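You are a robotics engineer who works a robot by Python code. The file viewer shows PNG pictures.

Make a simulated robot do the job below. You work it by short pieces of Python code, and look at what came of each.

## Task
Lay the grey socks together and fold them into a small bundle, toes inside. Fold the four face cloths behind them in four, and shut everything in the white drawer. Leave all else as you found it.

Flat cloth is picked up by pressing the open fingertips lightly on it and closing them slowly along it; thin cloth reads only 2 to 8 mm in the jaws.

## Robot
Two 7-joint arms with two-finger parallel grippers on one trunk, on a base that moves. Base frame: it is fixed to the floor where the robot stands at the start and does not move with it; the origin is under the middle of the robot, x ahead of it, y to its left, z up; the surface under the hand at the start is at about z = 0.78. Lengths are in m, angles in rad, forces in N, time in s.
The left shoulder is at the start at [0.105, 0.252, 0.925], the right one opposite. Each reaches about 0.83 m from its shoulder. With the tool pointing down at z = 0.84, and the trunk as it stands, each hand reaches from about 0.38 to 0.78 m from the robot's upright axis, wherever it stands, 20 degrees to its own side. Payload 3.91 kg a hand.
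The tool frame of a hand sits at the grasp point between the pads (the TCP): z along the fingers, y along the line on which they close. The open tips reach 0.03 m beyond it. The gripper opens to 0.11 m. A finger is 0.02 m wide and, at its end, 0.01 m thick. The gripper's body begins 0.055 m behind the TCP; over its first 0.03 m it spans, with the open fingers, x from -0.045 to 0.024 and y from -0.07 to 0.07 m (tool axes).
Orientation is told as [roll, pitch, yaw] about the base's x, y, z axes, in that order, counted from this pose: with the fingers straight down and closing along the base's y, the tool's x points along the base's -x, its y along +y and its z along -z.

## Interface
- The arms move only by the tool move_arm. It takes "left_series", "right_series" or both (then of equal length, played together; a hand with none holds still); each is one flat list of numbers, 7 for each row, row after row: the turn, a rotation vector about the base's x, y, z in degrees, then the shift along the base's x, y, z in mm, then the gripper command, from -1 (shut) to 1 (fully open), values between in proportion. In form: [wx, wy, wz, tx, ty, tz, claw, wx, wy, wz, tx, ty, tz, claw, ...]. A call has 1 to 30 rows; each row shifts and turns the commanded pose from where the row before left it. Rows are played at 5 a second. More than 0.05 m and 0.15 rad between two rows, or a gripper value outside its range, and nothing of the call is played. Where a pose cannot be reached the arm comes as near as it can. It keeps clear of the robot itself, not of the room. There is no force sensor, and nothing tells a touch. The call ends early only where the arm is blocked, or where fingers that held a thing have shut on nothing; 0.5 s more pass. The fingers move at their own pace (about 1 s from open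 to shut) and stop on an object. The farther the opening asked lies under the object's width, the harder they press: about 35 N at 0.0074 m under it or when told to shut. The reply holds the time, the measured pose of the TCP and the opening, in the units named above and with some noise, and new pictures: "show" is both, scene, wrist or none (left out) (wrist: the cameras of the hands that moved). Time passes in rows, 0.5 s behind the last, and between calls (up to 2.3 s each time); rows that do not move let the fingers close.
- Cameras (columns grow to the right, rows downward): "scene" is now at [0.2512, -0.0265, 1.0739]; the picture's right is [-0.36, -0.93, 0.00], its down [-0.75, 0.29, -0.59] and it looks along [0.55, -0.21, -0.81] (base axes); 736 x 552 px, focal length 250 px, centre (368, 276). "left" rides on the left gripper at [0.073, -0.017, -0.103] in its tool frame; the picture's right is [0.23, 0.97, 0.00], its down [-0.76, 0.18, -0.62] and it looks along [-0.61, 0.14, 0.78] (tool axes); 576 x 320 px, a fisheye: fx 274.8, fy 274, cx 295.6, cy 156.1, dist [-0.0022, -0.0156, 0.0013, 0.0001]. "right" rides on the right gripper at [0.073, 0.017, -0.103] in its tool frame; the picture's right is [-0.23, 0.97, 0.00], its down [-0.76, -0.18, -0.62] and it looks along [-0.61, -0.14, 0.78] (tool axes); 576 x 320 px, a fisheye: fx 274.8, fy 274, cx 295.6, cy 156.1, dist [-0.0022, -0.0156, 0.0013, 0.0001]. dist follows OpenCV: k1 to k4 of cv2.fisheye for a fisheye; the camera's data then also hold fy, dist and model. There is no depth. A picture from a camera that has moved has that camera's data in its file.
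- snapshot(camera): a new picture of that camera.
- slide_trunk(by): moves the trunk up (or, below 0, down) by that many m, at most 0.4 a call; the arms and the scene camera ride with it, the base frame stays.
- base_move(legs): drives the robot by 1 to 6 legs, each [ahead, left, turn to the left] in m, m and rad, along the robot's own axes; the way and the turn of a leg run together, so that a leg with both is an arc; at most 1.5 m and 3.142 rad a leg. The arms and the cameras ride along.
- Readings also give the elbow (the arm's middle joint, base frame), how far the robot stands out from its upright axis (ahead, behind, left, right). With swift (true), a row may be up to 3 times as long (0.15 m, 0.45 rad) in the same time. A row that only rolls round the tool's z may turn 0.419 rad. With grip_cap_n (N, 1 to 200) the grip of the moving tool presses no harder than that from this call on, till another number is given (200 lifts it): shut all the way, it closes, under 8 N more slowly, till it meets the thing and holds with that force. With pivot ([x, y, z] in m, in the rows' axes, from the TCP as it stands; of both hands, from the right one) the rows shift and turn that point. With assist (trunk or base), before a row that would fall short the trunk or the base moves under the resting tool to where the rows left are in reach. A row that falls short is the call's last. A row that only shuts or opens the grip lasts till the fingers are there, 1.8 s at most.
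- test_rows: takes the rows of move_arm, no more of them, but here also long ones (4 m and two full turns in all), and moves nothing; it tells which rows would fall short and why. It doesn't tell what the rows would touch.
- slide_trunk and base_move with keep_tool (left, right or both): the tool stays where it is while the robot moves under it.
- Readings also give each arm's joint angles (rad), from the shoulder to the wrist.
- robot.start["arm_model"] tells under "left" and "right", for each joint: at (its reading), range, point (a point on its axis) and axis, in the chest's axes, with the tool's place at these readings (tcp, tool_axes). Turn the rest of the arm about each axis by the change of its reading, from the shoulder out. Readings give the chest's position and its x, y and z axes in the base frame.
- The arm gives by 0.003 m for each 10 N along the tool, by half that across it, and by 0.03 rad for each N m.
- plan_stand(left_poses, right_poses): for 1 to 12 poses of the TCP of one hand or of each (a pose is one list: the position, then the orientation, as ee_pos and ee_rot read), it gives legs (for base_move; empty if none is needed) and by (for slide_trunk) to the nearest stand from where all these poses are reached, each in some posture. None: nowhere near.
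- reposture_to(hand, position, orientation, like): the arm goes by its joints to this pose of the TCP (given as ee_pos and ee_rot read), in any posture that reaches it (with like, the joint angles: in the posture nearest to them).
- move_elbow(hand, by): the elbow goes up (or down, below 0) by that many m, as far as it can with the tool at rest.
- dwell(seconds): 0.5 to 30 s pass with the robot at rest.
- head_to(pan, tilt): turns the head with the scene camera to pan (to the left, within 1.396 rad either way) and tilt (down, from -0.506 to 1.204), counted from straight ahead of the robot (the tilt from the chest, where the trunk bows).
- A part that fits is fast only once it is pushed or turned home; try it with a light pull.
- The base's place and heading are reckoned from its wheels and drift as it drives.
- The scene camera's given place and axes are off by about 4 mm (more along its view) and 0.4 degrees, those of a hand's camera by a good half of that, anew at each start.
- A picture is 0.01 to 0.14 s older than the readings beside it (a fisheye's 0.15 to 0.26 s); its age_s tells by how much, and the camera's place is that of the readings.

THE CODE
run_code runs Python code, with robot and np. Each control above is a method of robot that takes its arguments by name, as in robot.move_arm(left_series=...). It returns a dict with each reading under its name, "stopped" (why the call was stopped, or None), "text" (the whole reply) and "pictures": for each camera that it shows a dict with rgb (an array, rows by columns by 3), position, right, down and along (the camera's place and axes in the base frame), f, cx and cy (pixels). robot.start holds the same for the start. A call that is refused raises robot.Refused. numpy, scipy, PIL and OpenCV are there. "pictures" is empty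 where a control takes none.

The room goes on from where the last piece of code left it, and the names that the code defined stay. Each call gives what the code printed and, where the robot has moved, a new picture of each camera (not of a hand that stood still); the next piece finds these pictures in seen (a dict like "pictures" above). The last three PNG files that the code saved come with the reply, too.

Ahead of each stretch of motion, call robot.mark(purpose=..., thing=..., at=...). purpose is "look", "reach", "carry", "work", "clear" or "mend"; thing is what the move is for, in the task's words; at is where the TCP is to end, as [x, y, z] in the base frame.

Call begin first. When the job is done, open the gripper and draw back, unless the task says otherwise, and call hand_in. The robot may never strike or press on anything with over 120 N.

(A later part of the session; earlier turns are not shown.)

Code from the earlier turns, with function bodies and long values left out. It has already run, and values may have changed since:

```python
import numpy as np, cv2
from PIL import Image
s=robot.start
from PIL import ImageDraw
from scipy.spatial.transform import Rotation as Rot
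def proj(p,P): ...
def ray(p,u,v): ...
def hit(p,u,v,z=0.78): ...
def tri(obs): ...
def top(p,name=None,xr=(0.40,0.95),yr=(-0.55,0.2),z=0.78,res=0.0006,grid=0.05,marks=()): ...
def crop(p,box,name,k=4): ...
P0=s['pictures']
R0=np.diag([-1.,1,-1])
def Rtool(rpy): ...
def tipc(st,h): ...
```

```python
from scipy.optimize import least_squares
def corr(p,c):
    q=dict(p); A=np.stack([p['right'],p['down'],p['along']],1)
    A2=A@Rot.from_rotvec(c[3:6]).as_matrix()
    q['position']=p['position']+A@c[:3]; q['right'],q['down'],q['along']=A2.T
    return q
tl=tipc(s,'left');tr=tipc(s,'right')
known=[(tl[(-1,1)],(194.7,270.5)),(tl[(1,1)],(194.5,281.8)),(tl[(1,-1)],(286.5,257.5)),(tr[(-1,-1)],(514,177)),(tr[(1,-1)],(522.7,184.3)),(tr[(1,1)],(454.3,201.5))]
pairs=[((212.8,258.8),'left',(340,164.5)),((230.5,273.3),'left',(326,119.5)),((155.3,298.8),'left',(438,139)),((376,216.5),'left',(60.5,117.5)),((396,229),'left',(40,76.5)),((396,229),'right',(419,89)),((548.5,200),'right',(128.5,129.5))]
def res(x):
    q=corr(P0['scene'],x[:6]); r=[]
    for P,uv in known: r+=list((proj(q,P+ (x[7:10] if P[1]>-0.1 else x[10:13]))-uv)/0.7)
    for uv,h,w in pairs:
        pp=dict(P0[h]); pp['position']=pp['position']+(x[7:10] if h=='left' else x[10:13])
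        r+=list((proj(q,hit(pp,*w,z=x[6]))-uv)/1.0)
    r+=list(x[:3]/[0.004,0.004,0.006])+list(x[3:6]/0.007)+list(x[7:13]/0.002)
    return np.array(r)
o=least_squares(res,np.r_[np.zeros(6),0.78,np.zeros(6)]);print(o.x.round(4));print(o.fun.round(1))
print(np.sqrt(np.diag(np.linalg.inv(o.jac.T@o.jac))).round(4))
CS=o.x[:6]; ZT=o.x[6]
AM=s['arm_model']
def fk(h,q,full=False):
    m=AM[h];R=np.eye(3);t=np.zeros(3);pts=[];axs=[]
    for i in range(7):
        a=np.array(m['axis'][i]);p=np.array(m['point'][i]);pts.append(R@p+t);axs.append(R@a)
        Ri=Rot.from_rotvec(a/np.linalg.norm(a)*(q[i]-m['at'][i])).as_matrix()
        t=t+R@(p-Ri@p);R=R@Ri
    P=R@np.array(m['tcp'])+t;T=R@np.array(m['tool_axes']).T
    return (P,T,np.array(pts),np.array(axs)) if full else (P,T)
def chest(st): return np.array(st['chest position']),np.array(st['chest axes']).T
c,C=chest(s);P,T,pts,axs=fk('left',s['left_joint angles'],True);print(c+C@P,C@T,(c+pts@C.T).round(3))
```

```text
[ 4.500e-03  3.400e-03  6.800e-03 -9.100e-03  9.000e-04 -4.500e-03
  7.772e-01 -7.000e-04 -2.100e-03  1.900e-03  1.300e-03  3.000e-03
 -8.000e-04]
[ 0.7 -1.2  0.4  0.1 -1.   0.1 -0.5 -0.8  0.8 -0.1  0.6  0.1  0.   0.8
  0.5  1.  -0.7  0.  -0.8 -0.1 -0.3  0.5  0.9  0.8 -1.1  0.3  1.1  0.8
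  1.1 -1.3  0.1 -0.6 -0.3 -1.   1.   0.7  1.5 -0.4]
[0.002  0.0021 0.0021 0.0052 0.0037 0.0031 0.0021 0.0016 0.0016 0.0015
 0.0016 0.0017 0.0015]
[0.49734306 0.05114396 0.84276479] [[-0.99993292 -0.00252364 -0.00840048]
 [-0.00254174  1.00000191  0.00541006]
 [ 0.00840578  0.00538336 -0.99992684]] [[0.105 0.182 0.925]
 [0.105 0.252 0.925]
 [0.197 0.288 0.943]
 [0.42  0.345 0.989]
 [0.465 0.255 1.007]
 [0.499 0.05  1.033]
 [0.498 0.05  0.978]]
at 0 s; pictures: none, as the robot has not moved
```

```python
ZT=0.777
def SC(p): return corr(p,CS)
q=SC(P0['scene'])
top(q,'t_scene.png',xr=(0.42,1.25),yr=(-0.6,0.3),z=ZT,res=0.0008)
top(q,'t_floor.png',xr=(0.0,1.3),yr=(-1.1,0.8),z=0,res=0.002,grid=0.1)
for n,uv in dict(legFL1=(284,389),legFL2=(297,384),legFR=(431,338),rail1=(500,228),rail2=(595,333)).items(): print(n,hit(q,*uv,z=0).round(3))
for n,uv in dict(FL=(155.3,298.8),FR=(548.5,200),brown1=(736,330),back1=(215,110),back2=(380,92)).items(): print(n,hit(q,*uv,z=ZT).round(3))
print(tri([(q,345,277),(P0['left'],160,44),(P0['right'],460,49)]))
print(tri([(q,413,259),(P0['left'],64,38),(P0['right'],357,55)]))
```

```text
legFL1 [0.571 0.199 0.   ]
legFL2 [0.571 0.148 0.   ]
legFR [ 0.552 -0.449  0.   ]
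rail1 [ 1.025 -1.19   0.   ]
rail2 [ 0.311 -1.156  0.   ]
FL [0.511 0.173 0.777]
FR [ 0.49  -0.477  0.777]
brown1 [ 0.208 -0.504  0.777]
back1 [1.114 0.087 0.777]
back2 [ 1.078 -0.384  0.777]
(array([ 0.51611444, -0.08762976,  0.68672059]), [array([0.2, 1.6]), array([-1.6,  2.2]), array([0.6, 0.3])])
(array([ 0.50964259, -0.22553764,  0.68894028]), [array([0.6, 1.2]), array([-0.3, -1. ]), array([1.3, 3. ])])
at 0 s; pictures: t_scene.png, t_floor.png
```

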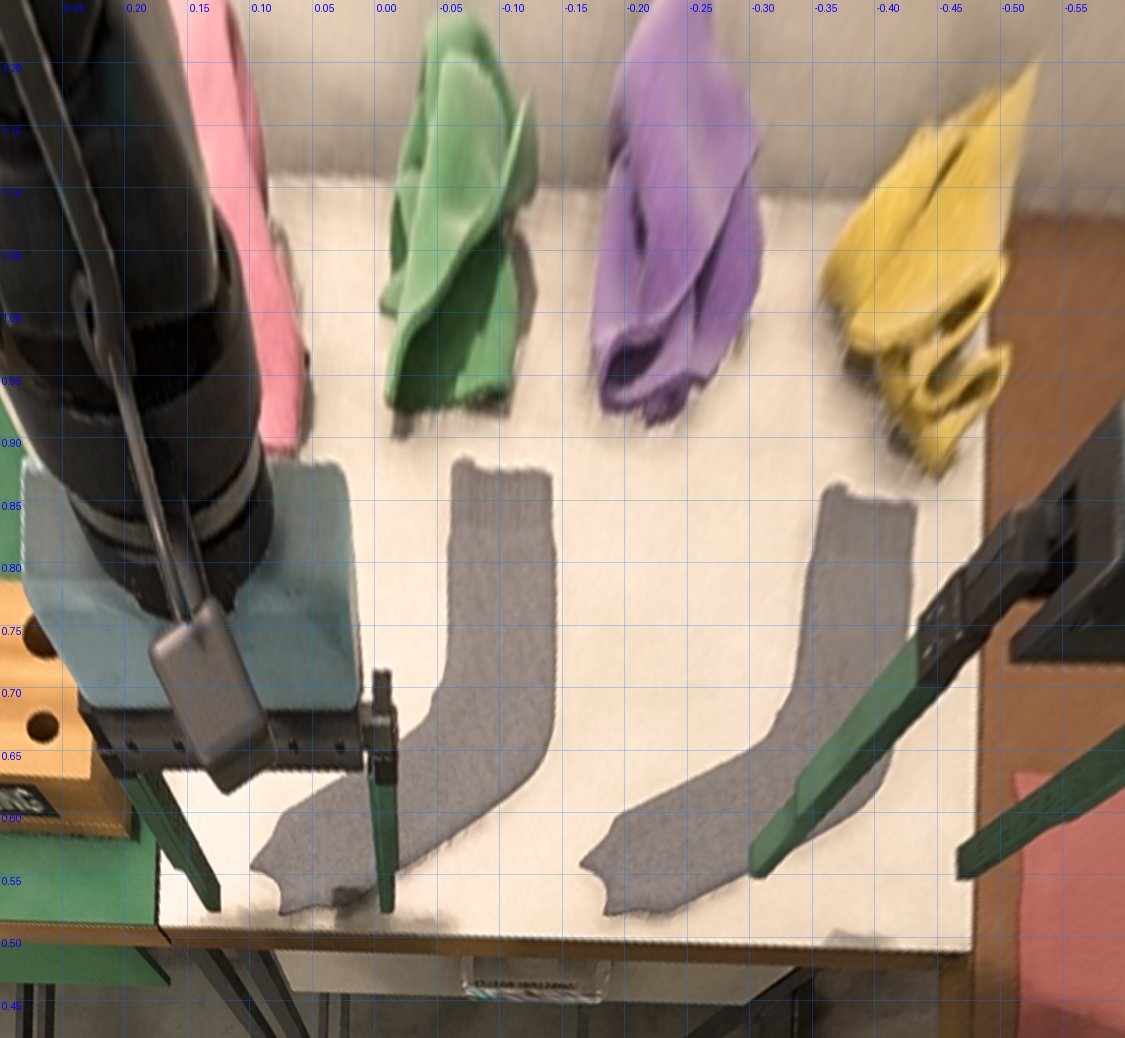

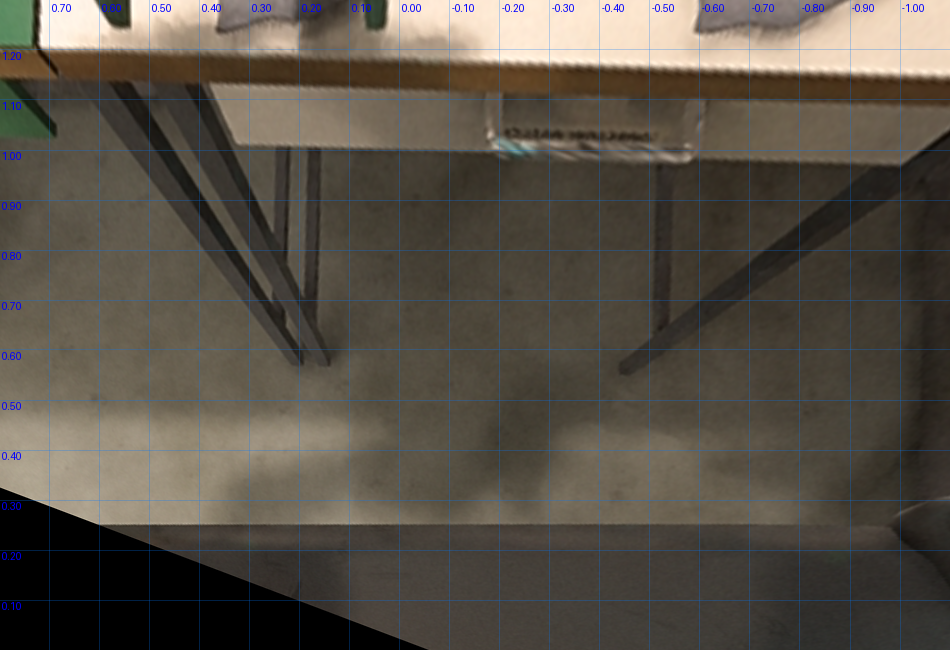

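```python
def ik(h,P,T,q0,c,C,w0=0.02):
    m=AM[h];lo,hi=np.array(m['range']).T
    Pc=C.T@(np.array(P)-c);Tc=C.T@T
    def f(q):
        p,t=fk(h,q);return np.r_[(p-Pc)*10,Rot.from_matrix(t@Tc.T).as_rotvec(),w0*(q-q0)*0.1]
    o=least_squares(f,np.clip(q0,lo+.031,hi-.031),bounds=(lo+.03,hi-.03),max_nfev=60)
    return o.x,np.linalg.norm(o.fun[:3])/10,np.linalg.norm(o.fun[3:6])
def ori(yaw=0,tilt=0,az=0):
    # yaw about z (deg); then fingers leaned by tilt (deg) so that they point toward azimuth az (deg)
    a=np.radians(az);ax=np.array([np.sin(a),-np.cos(a),0])
    return Rot.from_rotvec(ax*np.radians(tilt)).as_matrix()@Rot.from_euler('z',yaw,degrees=True).as_matrix()@R0
print(ori(0,30,0)[:,2])
import time;t0=time.time()
for h in('left',):
  for tilt in(0,25,45):
    print(h,'tilt',tilt)
    for y in(0.25,0.1,0,-0.1,-0.2):
        row=[];q0=np.array(s[h+'_joint angles'])
        for x in np.arange(0.35,0.96,0.05):
            T=ori(0,tilt,0);q_,e,er=ik(h,np.array([x,y,ZT])-0.03*T[:,2],T,q0,c,C)
            row.append('%.2f'%x if e<0.002 and er<0.02 else ' -- ')
        print(y,' '.join(row))
print(time.time()-t0)
r=robot.test_rows(left_series=[0,0,0,-140,0,-30,1]);print(r['text'])
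r=robot.test_rows(left_series=[0,0,0,270,-100,-35,1]);print(r['text'])
r=robot.test_rows(left_series=[0,0,0,50,0,350,1]);print(r['text'])
```

```text
[ 0.5        0.        -0.8660254]
left tilt 0
0.25  --  0.40 0.45 0.50 0.55 0.60 0.65 0.70  --   --   --   --   -- 
0.1 0.35 0.40 0.45 0.50 0.55 0.60 0.65 0.70  --   --   --   --   -- 
0 0.35 0.40 0.45 0.50 0.55 0.60 0.65  --   --   --   --   --   -- 
-0.1 0.35 0.40 0.45 0.50 0.55 0.60  --   --   --   --   --   --   -- 
-0.2 0.35 0.40 0.45  --   --   --   --   --   --   --   --   --   -- 
left tilt 25
0.25  --   --   --  0.50 0.55 0.60 0.65 0.70 0.75 0.80  --   --   -- 
0.1  --   --  0.45 0.50 0.55 0.60 0.65 0.70 0.75 0.80  --   --   -- 
0 0.35 0.40 0.45 0.50 0.55 0.60 0.65 0.70 0.75  --   --   --   -- 
-0.1 0.35 0.40 0.45 0.50 0.55 0.60 0.65 0.70  --   --   --   --   -- 
-0.2  --   --  0.45 0.50 0.55  --   --   --   --   --   --   --   -- 
left tilt 45
0.25  --   --   --   --  0.55 0.60 0.65 0.70 0.75 0.80 0.85 0.90  -- 
0.1  --   --   --  0.50 0.55 0.60 0.65 0.70 0.75 0.80 0.85  --   -- 
0 0.35 0.40 0.45 0.50 0.55 0.60 0.65 0.70 0.75 0.80 0.85  --   -- 
-0.1 0.35 0.40 0.45 0.50 0.55 0.60 0.65 0.70 0.75  --   --   --   -- 
-0.2  --   --   --  0.50 0.55 0.60  --   --   --   --   --   --   -- 
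9.960306406021118
every row is in reach
left hand would fall short: row 1 (row 1: the arm would meet the robot's body; short by 0.105 m and 0.0 rad; no clear posture reaches the last pose from here; it does with the base 0.2 m ahead and 0.0 to the left; with assist the robot looks for a place from which the rows are in reach)
left hand would fall short: row 1 (row 1: joint 1, 6 at its end (1 is at the shoulder); short by 0.101 m and 0.0 rad; the last pose is in reach with the trunk moved by 0.2 m; with assist the robot looks for a place from which the rows are in reach)
at 0 s; pictures: scene
```

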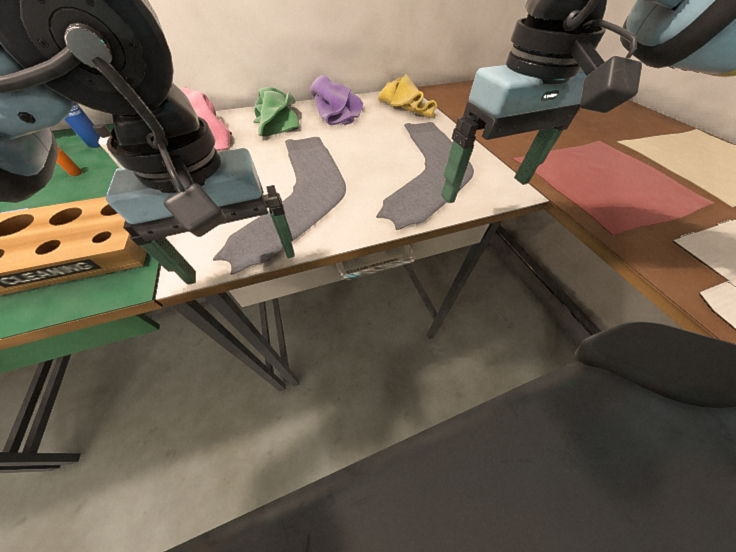

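```python
robot.mark(purpose="reach",thing="grey socks",at=[0.565,-0.215,0.81])
st=robot.slide_trunk(by=0.15);print(st['text'])
```

```text
clock: 2.4
left_ee_pos: [0.4982, 0.0507, 0.9912]
left_ee_rot: [0.007, 0.01, 0.003]
left_grip_width: 0.1101
left_joint angles: [2.149, 0.312, -1.281, 1.63, -1.517, 1.876, -1.806]
left_elbow: [0.4001, 0.327, 1.09]
right_ee_pos: [0.4722, -0.2909, 1.0393]
right_ee_rot: [-0.003, 0.002, -0.005]
right_grip_width: 0.1101
right_joint angles: [2.166, 0.935, -1.141, 1.873, -1.396, 2.007, -2.154]
right_elbow: [0.294, -0.5039, 1.0961]
trunk travel left (down, up): [-0.336, 0.179]
robot x, y, heading: [-0.0016, 0.0004, -0.004]
stands out: [0.54, 0.31, 0.39, 0.58]
chest position: [0.0584, -0.0002, 1.0838]
chest axes: [[0.852, 0.0001, -0.5235], [0.0, 1.0, 0.0001], [0.5235, -0.0001, 0.852]]
head pan, tilt: [-0.365, 0.935]
at 2 s; pictures: scene, right, left
```

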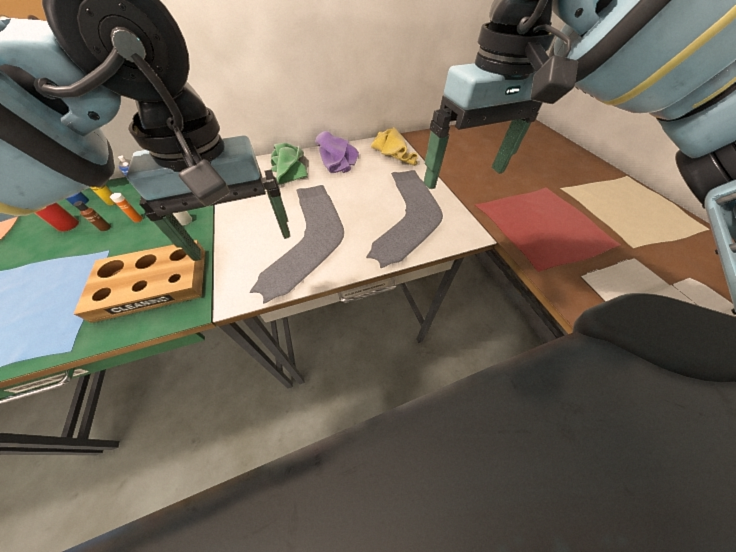

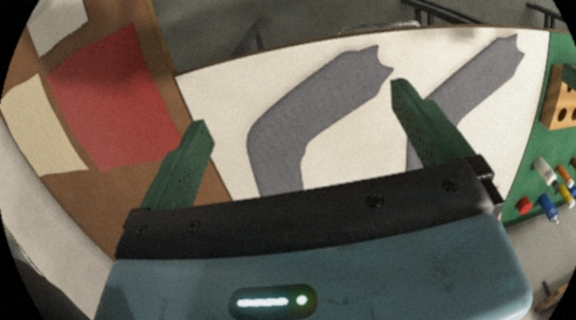

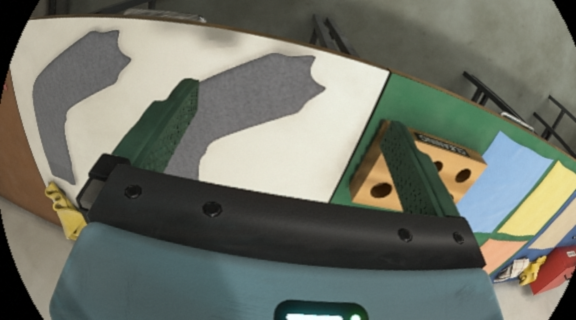

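```python
P1=dict(seen);st1=st
q=SC(P1['scene']);print(q['position'],q['along'])
top(q,'t_scene.png',xr=(0.42,1.15),yr=(-0.6,0.3),z=ZT,res=0.0008)
top(P1['right'],'t_right.png',xr=(0.42,1.15),yr=(-0.6,0.3),z=ZT,res=0.0008)
top(P1['left'],'t_left.png',xr=(0.42,1.15),yr=(-0.6,0.3),z=ZT,res=0.0008)
c,C=chest(st)
for h in('left',):
  for tilt in(0,25,45):
    print(h,'tilt',tilt)
    for y in(0.25,0.1,0,-0.1):
        row=[];q0=np.array(st[h+'_joint angles'])
        for x in np.arange(0.30,0.91,0.05):
            T=ori(0,tilt,0);q_,e,er=ik(h,np.array([x,y,ZT])-0.03*T[:,2],T,q0,c,C)
            row.append('%.2f'%x if e<0.002 and er<0.02 else ' -- ')
        print(y,' '.join(row))
for x in (0.30,0.33,0.36):
    r=robot.test_rows(left_series=[0,0,0,0,0,-184,1, 0,0,0,(x-0.498)*1000,0,0,1]);print(x,r['text'])
for x in (0.62,0.66,0.70):
    r=robot.test_rows(left_series=[0,0,0,0,0,-184,1, 0,0,0,(x-0.498)*1000,-50,0,1]);print(x,r['text'])
print(hit(q,330,444,z=0))
```

```text
[ 0.20469988 -0.03118438  1.22450436] [ 0.54660313 -0.20949247 -0.81074447]
left tilt 0
0.25  --  0.35 0.40 0.45 0.50 0.55 0.60 0.65 0.70  --   --   --   -- 
0.1 0.30 0.35 0.40 0.45 0.50 0.55 0.60 0.65 0.70  --   --   --   -- 
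0 0.30 0.35 0.40 0.45 0.50 0.55 0.60 0.65  --   --   --   --   -- 
-0.1 0.30 0.35 0.40 0.45 0.50 0.55 0.60  --   --   --   --   --   -- 
left tilt 25
0.25  --   --   --  0.45 0.50 0.55 0.60 0.65 0.70 0.75 0.80  --   -- 
0.1  --   --  0.40 0.45 0.50 0.55 0.60 0.65 0.70 0.75  --   --   -- 
0 0.30 0.35 0.40 0.45 0.50 0.55 0.60 0.65 0.70 0.75  --   --   -- 
-0.1 0.30 0.35 0.40 0.45 0.50 0.55 0.60 0.65  --   --   --   --   -- 
left tilt 45
0.25  --   --   --   --  0.50 0.55 0.60 0.65 0.70 0.75 0.80 0.85  -- 
0.1  --   --  0.40 0.45 0.50 0.55 0.60 0.65 0.70 0.75 0.80  --   -- 
0 0.30 0.35 0.40 0.45 0.50 0.55 0.60 0.65 0.70 0.75 0.80  --   -- 
-0.1 0.30 0.35 0.40 0.45 0.50 0.55 0.60 0.65 0.70  --   --   --   -- 
0.3 every row is in reach
0.33 every row is in reach
0.36 every row is in reach
0.62 every row is in reach
0.66 every row is in reach
0.7 left hand would fall short: row 2 (row 2: the arm is stretched; short by 0.037 m and 0.0 rad; no clear posture reaches the last pose from here; it does with the base 0.1 m ahead and 0.0 to the left; it does with the tool turned by [0.0, -0.524, 0.0] rad about the base axes; with assist the robot looks for a place from which the rows are in reach)
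[0.29722553 0.09446544 0.        ]
at 2 s; pictures: scene, t_scene.png, t_right.png, t_left.png
```

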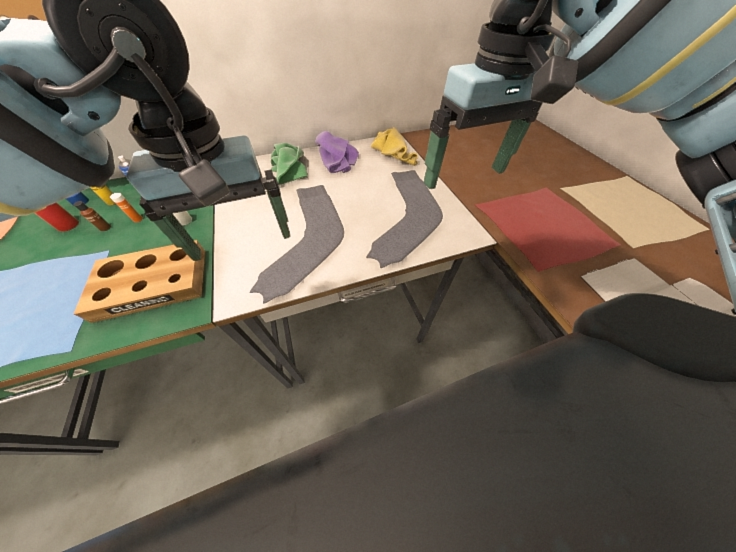

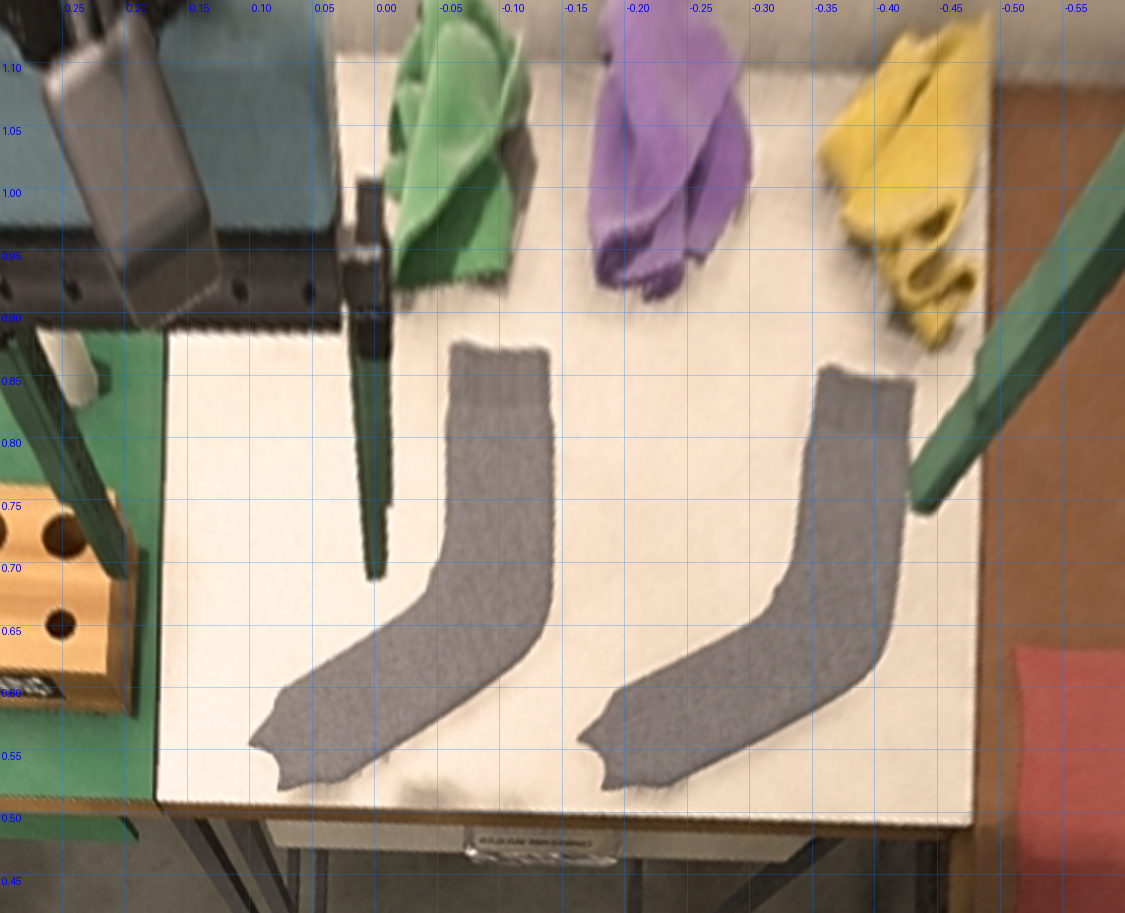

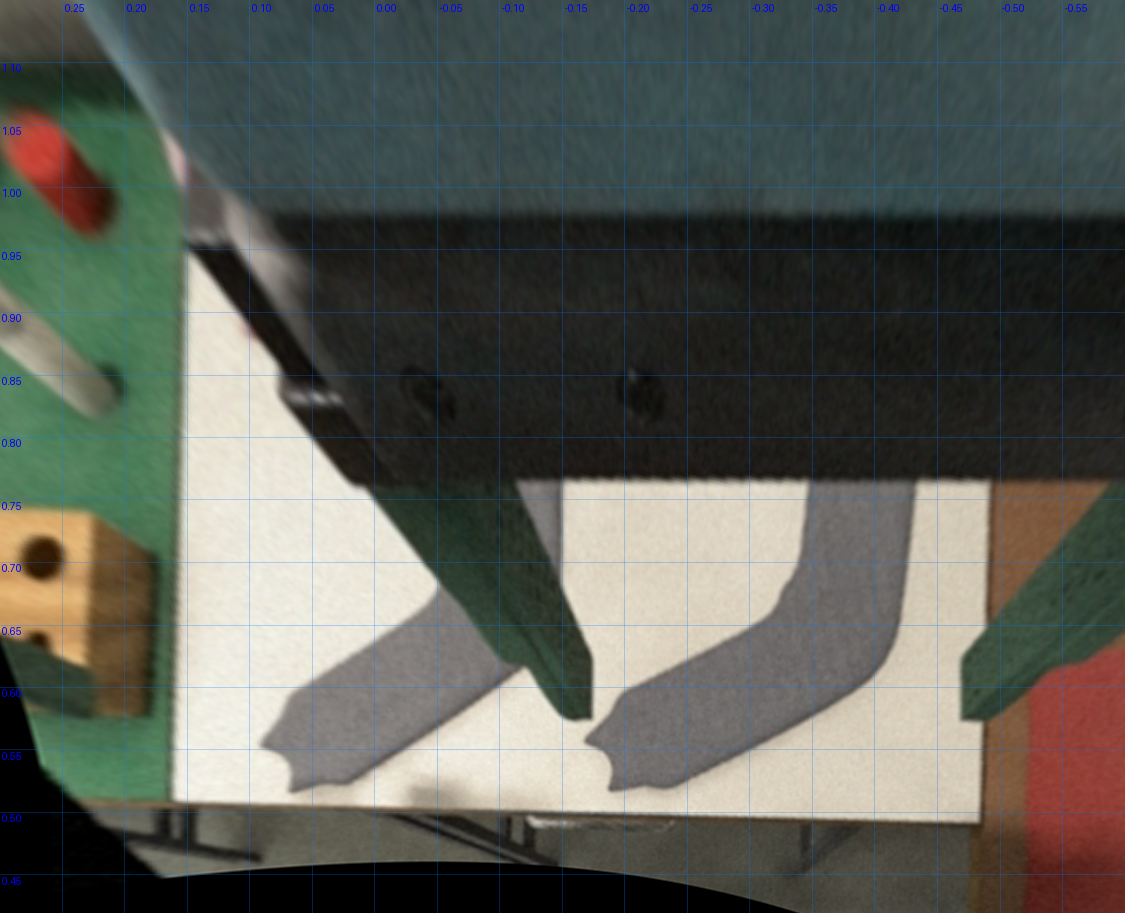

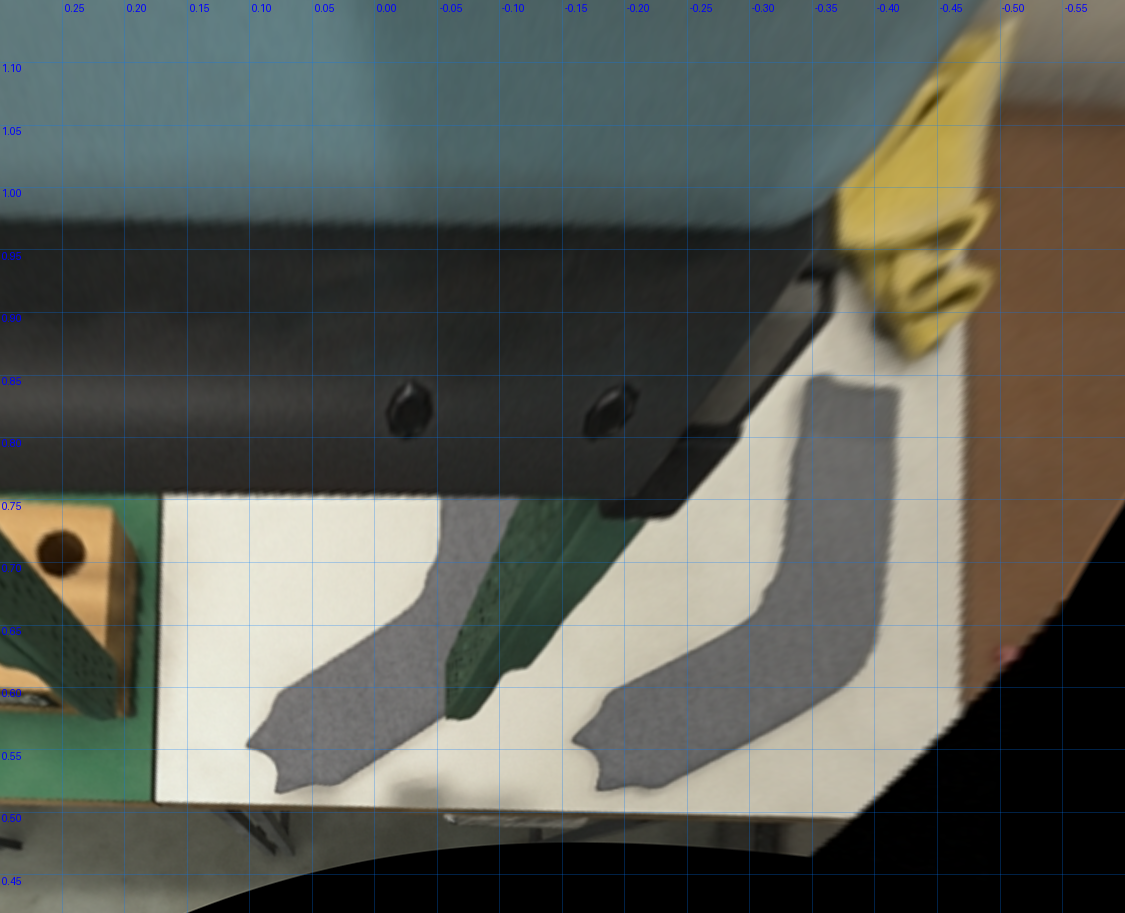

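```python
robot.mark(purpose="reach",thing="grey socks",at=[0.565,-0.215,0.81])
st=robot.base_move(legs=[[0.24,-0.135,-0.026]]);print(st['text'])
st=robot.head_to(pan=0.0,tilt=0.92);print(st['text'])
q=SC(st['pictures']['scene']);print(q['position'],q['along'])
top(q,'t_scene.png',xr=(0.42,1.15),yr=(-0.6,0.3),z=ZT,res=0.0008)
```

```text
clock: 4.7
left_ee_pos: [0.7374, -0.0977, 0.9922]
left_ee_rot: [0.007, 0.01, -0.025]
left_grip_width: 0.1101
left_joint angles: [2.15, 0.314, -1.279, 1.632, -1.515, 1.876, -1.806]
left_elbow: [0.647, 0.182, 1.0909]
right_ee_pos: [0.7018, -0.4385, 1.0396]
right_ee_rot: [-0.002, 0.007, -0.035]
right_grip_width: 0.1101
right_joint angles: [2.166, 0.934, -1.141, 1.869, -1.393, 2.011, -2.154]
right_elbow: [0.518, -0.646, 1.0958]
trunk travel left (down, up): [-0.337, 0.178]
robot x, y, heading: [0.2374, -0.1309, -0.027]
stands out: [0.54, 0.31, 0.39, 0.58]
chest position: [0.2966, -0.1361, 1.0839]
chest axes: [[0.8515, -0.0241, -0.5238], [0.0284, 0.9996, 0.0002], [0.5236, -0.0151, 0.8518]]
head pan, tilt: [-0.365, 0.935]
clock: 6.0
left_ee_pos: [0.7373, -0.0976, 0.9926]
left_ee_rot: [0.005, 0.009, -0.025]
left_grip_width: 0.1101
left_joint angles: [2.15, 0.314, -1.279, 1.632, -1.515, 1.876, -1.806]
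left_elbow: [0.6482, 0.1821, 1.0909]
right_ee_pos: [0.7017, -0.4385, 1.04]
right_ee_rot: [-0.002, 0.005, -0.035]
right_grip_width: 0.1101
right_joint angles: [2.168, 0.934, -1.141, 1.869, -1.393, 2.011, -2.154]
right_elbow: [0.518, -0.646, 1.0958]
trunk travel left (down, up): [-0.337, 0.178]
robot x, y, heading: [0.2377, -0.1311, -0.027]
stands out: [0.54, 0.31, 0.39, 0.58]
chest position: [0.2964, -0.136, 1.0839]
chest axes: [[0.8517, -0.0242, -0.5234], [0.0284, 0.9996, 0.0], [0.5232, -0.0149, 0.8521]]
head pan, tilt: [-0.002, 0.92]
[ 0.45017881 -0.14486021  1.22572551] [ 0.59792745 -0.01895196 -0.801361  ]
at 6 s; pictures: scene, right, left, t_scene.png
```

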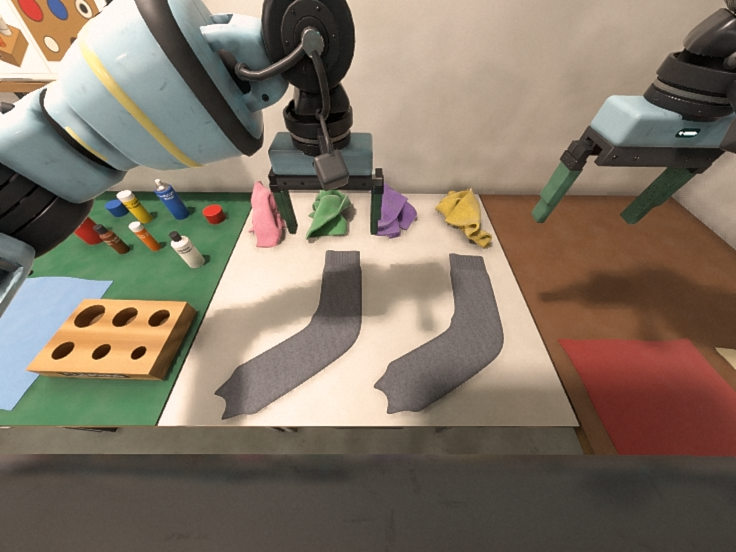

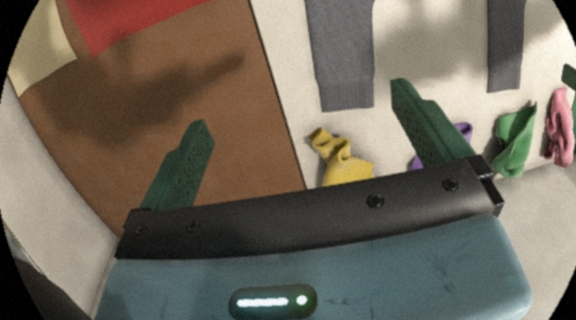

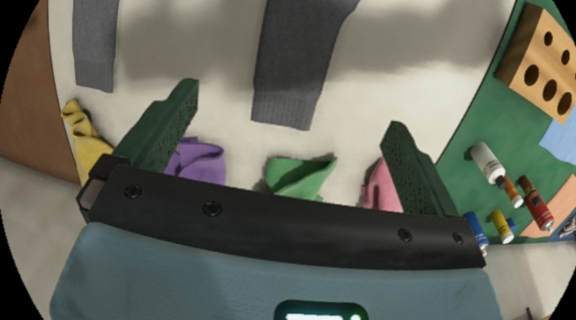

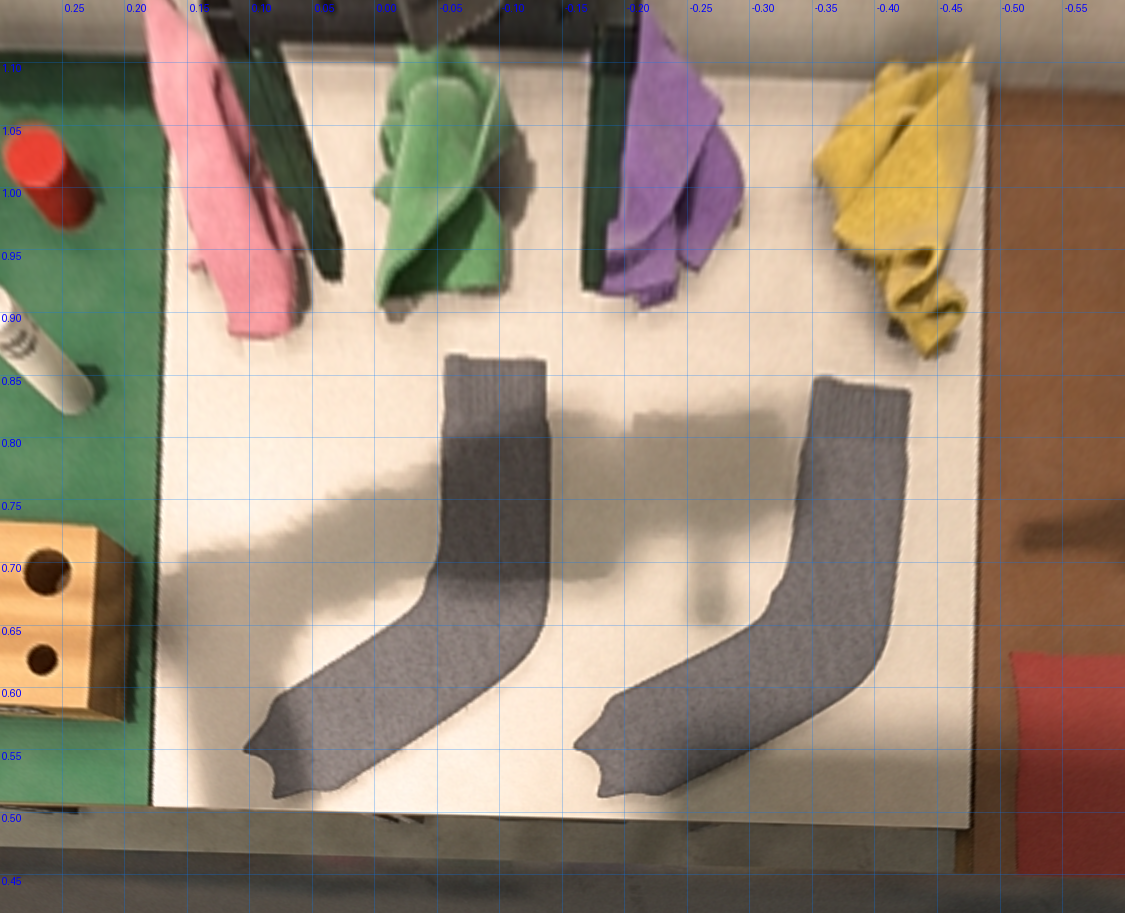

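```python
def snap(cam,n=4):
    ps=[robot.snapshot(camera=cam)['pictures'][cam] for _ in range(n)]
    p=dict(ps[-1]);p['rgb']=np.mean([a['rgb'] for a in ps],0).round().astype(np.uint8)
    for k in('position','right','down','along'): p[k]=np.mean([a[k] for a in ps],0)
    return SC(p) if cam=='scene' else p
S2=snap('scene');L2=snap('left');R2=snap('right')
crop(S2,(235,170,505,275),'a.png',6)
crop(L2,(40,60,420,220),'b.png',4)
crop(R2,(280,40,576,200),'c.png',5)
print(robot.snapshot(camera='scene')['text'])
```

```text
taken
at 6 s; pictures: a.png, b.png, c.png
```

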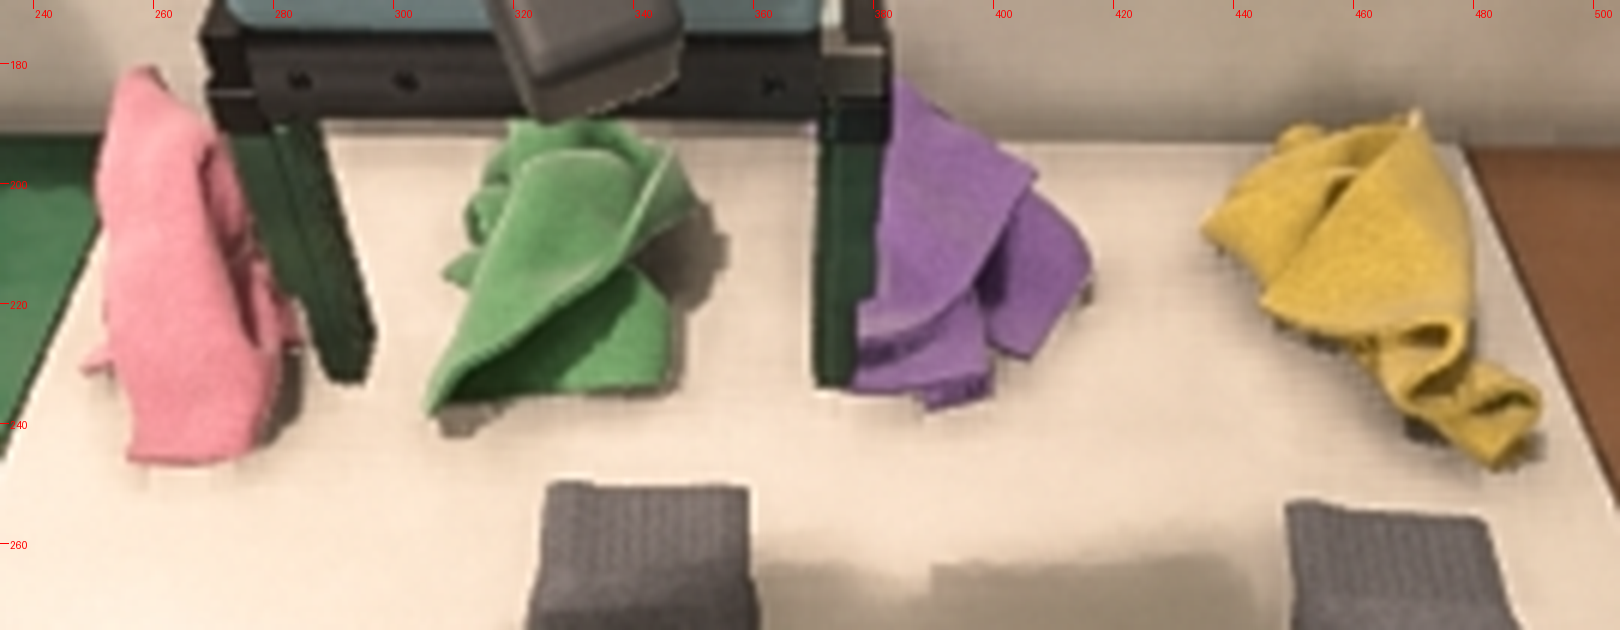

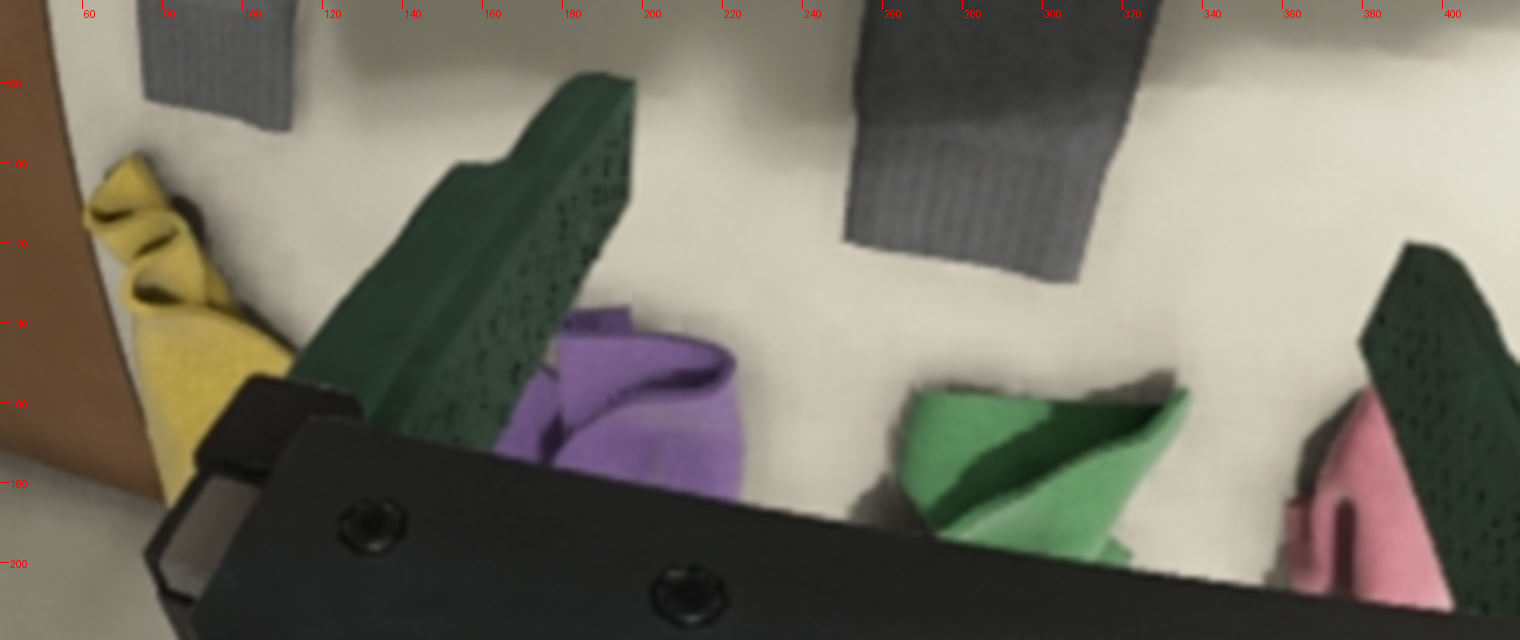

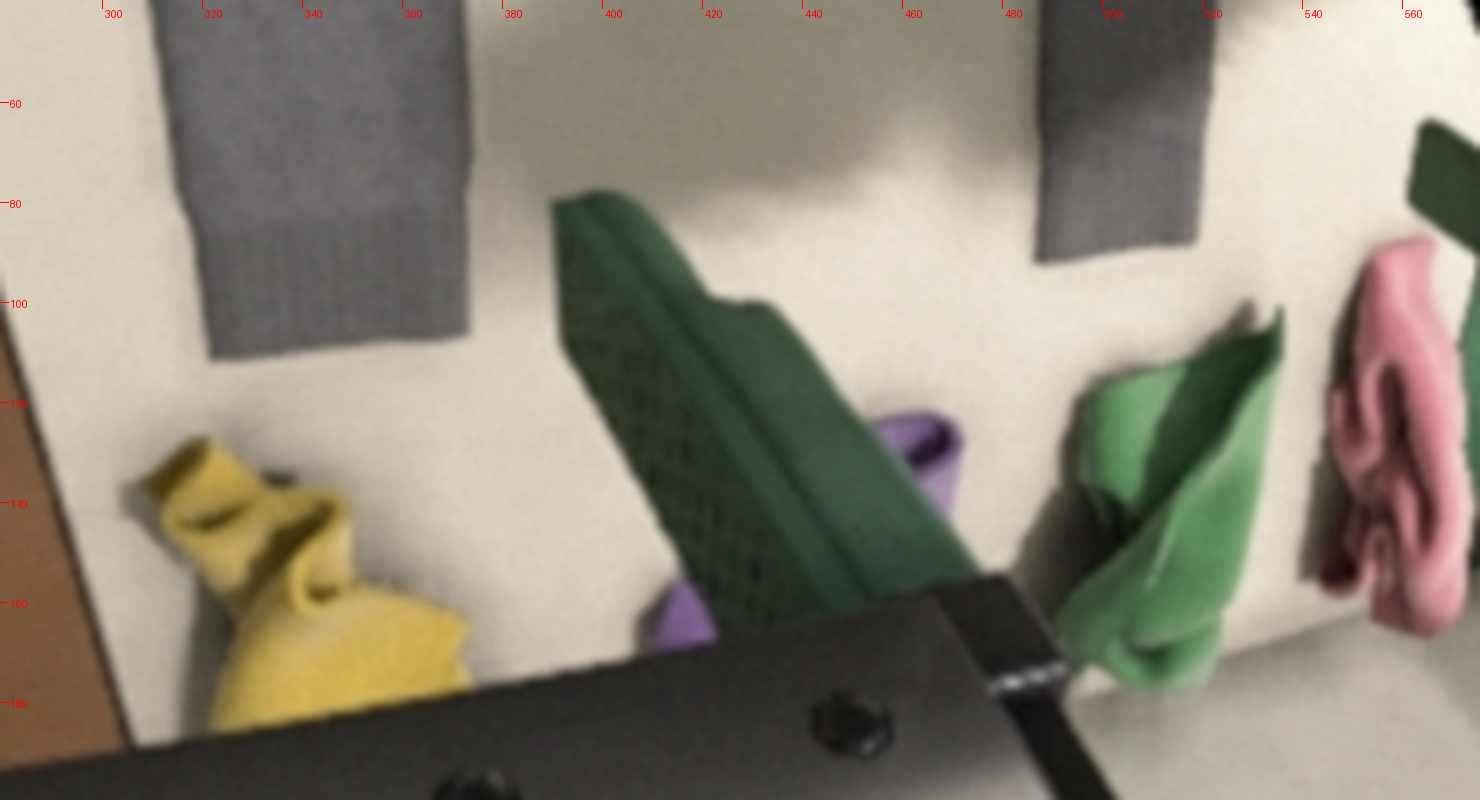

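```python
from scipy.interpolate import PchipInterpolator
from scipy.spatial.transform import Slerp
CMD={}
def sync(st,hs=('left','right')):
    for h in hs: CMD[h]=[np.array(st[h+'_ee_pos'],float),Rtool(st[h+'_ee_rot']),CMD[h][2] if h in CMD else 0.11]
sync(st)
LAST={'st':st}
def K(tip,R=None,w=None):
    # key given by the point between the fingertips
    return (None if tip is None else np.array(tip,float),R,w)
def tipof(h): return CMD[h][0]+0.03*CMD[h][1][:,2]
def build(keys,v=0.04,wv=0.13,gv=0.03,n=None,ease=True,start=None):
    start=start or CMD
    hs=list(keys);m=max(len(keys[h]) for h in hs);D={}
    for h in hs:
        P=[start[h][0]+0.03*start[h][1][:,2]];R=[start[h][1]];W=[start[h][2]]
        ks=list(keys[h])+[(None,None,None)]*(m-len(keys[h]))
        for p,r,w in ks:
            P.append(P[-1] if p is None else p);R.append(R[-1] if r is None else r);W.append(W[-1] if w is None else w)
        D[h]=(np.array(P),Rot.from_matrix(np.array(R)),np.array(W))
    vs=np.broadcast_to(v,(m,))
    dt=np.array([max([0.3]+[max(np.linalg.norm(P[i+1]-P[i])/vs[i],(R[i+1]*R[i].inv()).magnitude()/wv,abs(W[i+1]-W[i])/gv) for P,R,W in D.values()]) for i in range(m)])
    t=np.r_[0,np.cumsum(dt)]
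    N=n or int(np.ceil(t[-1]+(1.0 if ease and t[-1]>2 else 0)))
    while True:
        sp=np.ones(N)
        if ease and N>2: sp[0]=sp[-1]=0.5
        ts=np.minimum(np.cumsum(sp)/sp.sum()*t[-1],t[-1]);out={};ok=True
        for h,(P,R,W) in D.items():
            tp=PchipInterpolator(t,P)(ts) if m>1 else P[0]+np.outer(ts/t[-1],P[1]-P[0])
            rr=Slerp(t,R)(ts).as_matrix();ww=np.interp(ts,t,W)
            out[h]=[(tp[i]-0.03*rr[i][:,2],rr[i],ww[i]) for i in range(N)]
            pr=start[h]
            for x in out[h]:
                if np.linalg.norm(x[0]-pr[0])>0.049 or Rot.from_matrix(x[1]@pr[1].T).magnitude()>0.148: ok=False
                pr=x
        if ok: return out
        N+=1
def chain(*specs):
    # several builds, one after the other, as one list of poses
    cur={h:list(CMD[h]) for h in CMD};hs=set(h for k,_ in specs for h in k);tot={h:[] for h in hs}
    for k,kw in specs:
        o=build(k,start=cur,**kw);N=len(next(iter(o.values())))
        for h in hs:
            tot[h]+=o[h] if h in o else [tuple(cur[h])]*N
            cur[h]=list(tot[h][-1])
    return tot
def rows(poses,pr):
    r=[]
    for x in poses:
        r+=list(np.degrees(Rot.from_matrix(x[1]@pr[1].T).as_rotvec()))+list((x[0]-pr[0])*1000)+[float(np.clip(2*x[2]/0.11-1,-1,1))];pr=x
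    return [float(a) for a in r]
def test(out):
    N=len(next(iter(out.values())));idx=np.unique(np.linspace(0,N-1,min(N,30)).round().astype(int))
    r=robot.test_rows(**{h+'_series':rows([out[h][i] for i in idx],CMD[h]) for h in out});print('test',N,'rows:',r['text']);return r['text'].startswith('every')
def rep(st):
    for h in('left','right'):
        P=np.array(st[h+'_ee_pos']);R=Rtool(st[h+'_ee_rot'])
        print(h,'tip',(P+0.03*R[:,2]).round(4),'err mm',((P-CMD[h][0])*1000).round(1),'rot err',np.degrees(Rot.from_matrix(R@CMD[h][1].T).as_rotvec()).round(1),'w',st[h+'_grip_width'],'q',np.round(st[h+'_joint angles'],2),'elb',np.round(st[h+'_elbow'],2))
    print('clock',st['clock'],'chest',st['chest position'],'stopped',st['stopped'])
def play(out,check=True,**kw):
    if check and not test(out): raise RuntimeError('not in reach')
    N=len(next(iter(out.values())));nc=int(np.ceil(N/30));b=np.linspace(0,N,nc+1).round().astype(int)
    for i,j in zip(b[:-1],b[1:]):
        st=robot.move_arm(**{h+'_series':rows(out[h][i:j],CMD[h]) for h in out},**kw)
        for h in out: CMD[h]=list(out[h][j-1])
        LAST['st']=st
        if st['stopped']:
            rep(st);print(st['text']);sync(st,list(out));raise RuntimeError('stopped')
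    rep(st);return st
def go(left=None,right=None,check=True,mk={},**kw):
    keys={h:k for h,k in(('left',left),('right',right)) if k}
    return play(build(keys,**kw),check,**mk)
# sock points (tips) : source and target
TOE0=np.array([0.553,-0.212]);CUF0=np.array([0.815,-0.387])
o=build(dict(left=[K([0.60,-0.19,0.86],ori(-50),0.06),K([*TOE0,ZT+0.025],ori(-64),0.05)],right=[K([0.80,-0.39,0.87],ori(-6),0.06),K([*CUF0,ZT+0.025],ori(-6),0.05)]))
test(o)
```

```text
test 10 rows: every row is in reach
at 6 s; pictures: scene
```

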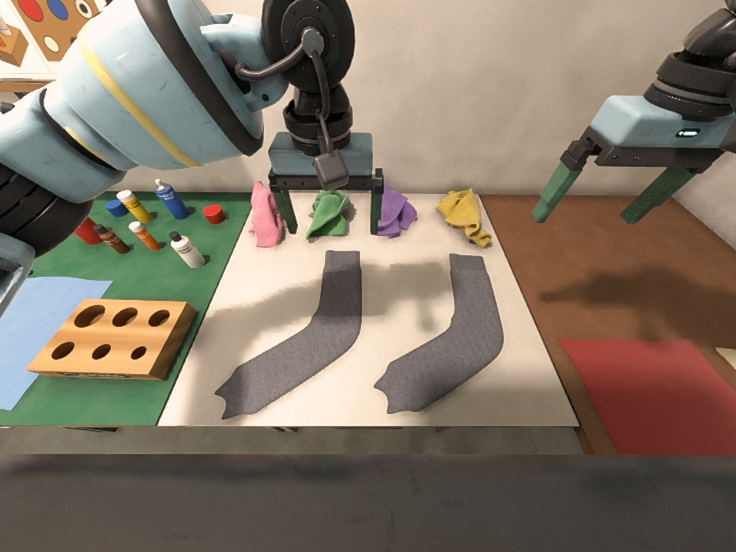

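```python
from scipy.spatial import cKDTree
from scipy import ndimage as ndi
XR=(0.48,0.92);YR=(-0.47,0.17);RS=0.001
o=top(S2,xr=XR,yr=YR,z=ZT+0.003,res=RS).astype(float)
g=cv2.GaussianBlur(o,(0,0),1.0)
m=(g[...,0]<150)&((g[...,0]-g[...,2])<16)
m=ndi.binary_opening(m,iterations=2);lab,n=ndi.label(m)
def w2p(x,y): return int((XR[1]-x)/RS),int((YR[1]-y)/RS)
def cont(mask):
    cs,_=cv2.findContours(ndi.binary_fill_holes(mask).astype(np.uint8),cv2.RETR_EXTERNAL,cv2.CHAIN_APPROX_NONE);c_=max(cs,key=len)[:,0]
    return np.stack([XR[1]-c_[:,1]*RS,YR[1]-c_[:,0]*RS],1)
cA=cont(lab==lab[w2p(0.64,-0.07)]);cB=cont(lab==lab[w2p(0.64,-0.36)])
def tf(x,P): return (P-cB.mean(0))@Rot.from_euler('z',x[2]).as_matrix()[:2,:2].T+cB.mean(0)+x[:2]
tA=cKDTree(cA);o_=least_squares(lambda x:tA.query(tf(x,cB))[0],[0.01,0.28,0.08],diff_step=1e-2,loss='soft_l1',f_scale=0.003);XS=o_.x;print(XS,np.abs(o_.fun).mean())
TOE1=tf(XS,TOE0);CUF1=tf(XS,CUF0);print(TOE1,CUF1)
top(S2,'t.png',xr=XR,yr=YR,z=ZT+0.003,res=0.0006,marks=list(tf(XS,cB)[::25])+[TOE0,CUF0,TOE1,CUF1])
robot.mark(purpose="reach",thing="right grey sock",at=[*CUF0,ZT+0.03])
st=go(left=[K([0.585,-0.195,0.86],ori(-50),0.055),K([*TOE0,ZT+0.022],ori(-64),0.045)],right=[K([0.805,-0.39,0.87],ori(-6),0.055),K([*CUF0,ZT+0.022],ori(-6),0.045)])
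```

```text
[-0.00936728  0.4723846   0.72957048] 0.03594347735703509
[0.50024631 0.16206417] [0.81220319 0.20624451]
test 10 rows: every row is in reach
left tip [ 0.5526 -0.2116  0.7983] err mm [-0.5  0.3 -0.7] rot err [ 0.1 -0.3 -0.2] w 0.0451 q [ 1.99  0.01 -1.64  1.97 -1.72  1.56 -2.27] elb [0.65 0.08 1.03]
right tip [ 0.8149 -0.3867  0.798 ] err mm [ 0.   0.3 -1. ] rot err [0.  0.3 0.3] w 0.0451 q [ 2.01  0.68 -1.56  1.48 -1.65  1.5  -2.26] elb [ 0.58 -0.58  1.04]
clock 8.4 chest [0.2964, -0.1359, 1.0841] stopped None
at 8 s; pictures: scene, right, left, t.png
```

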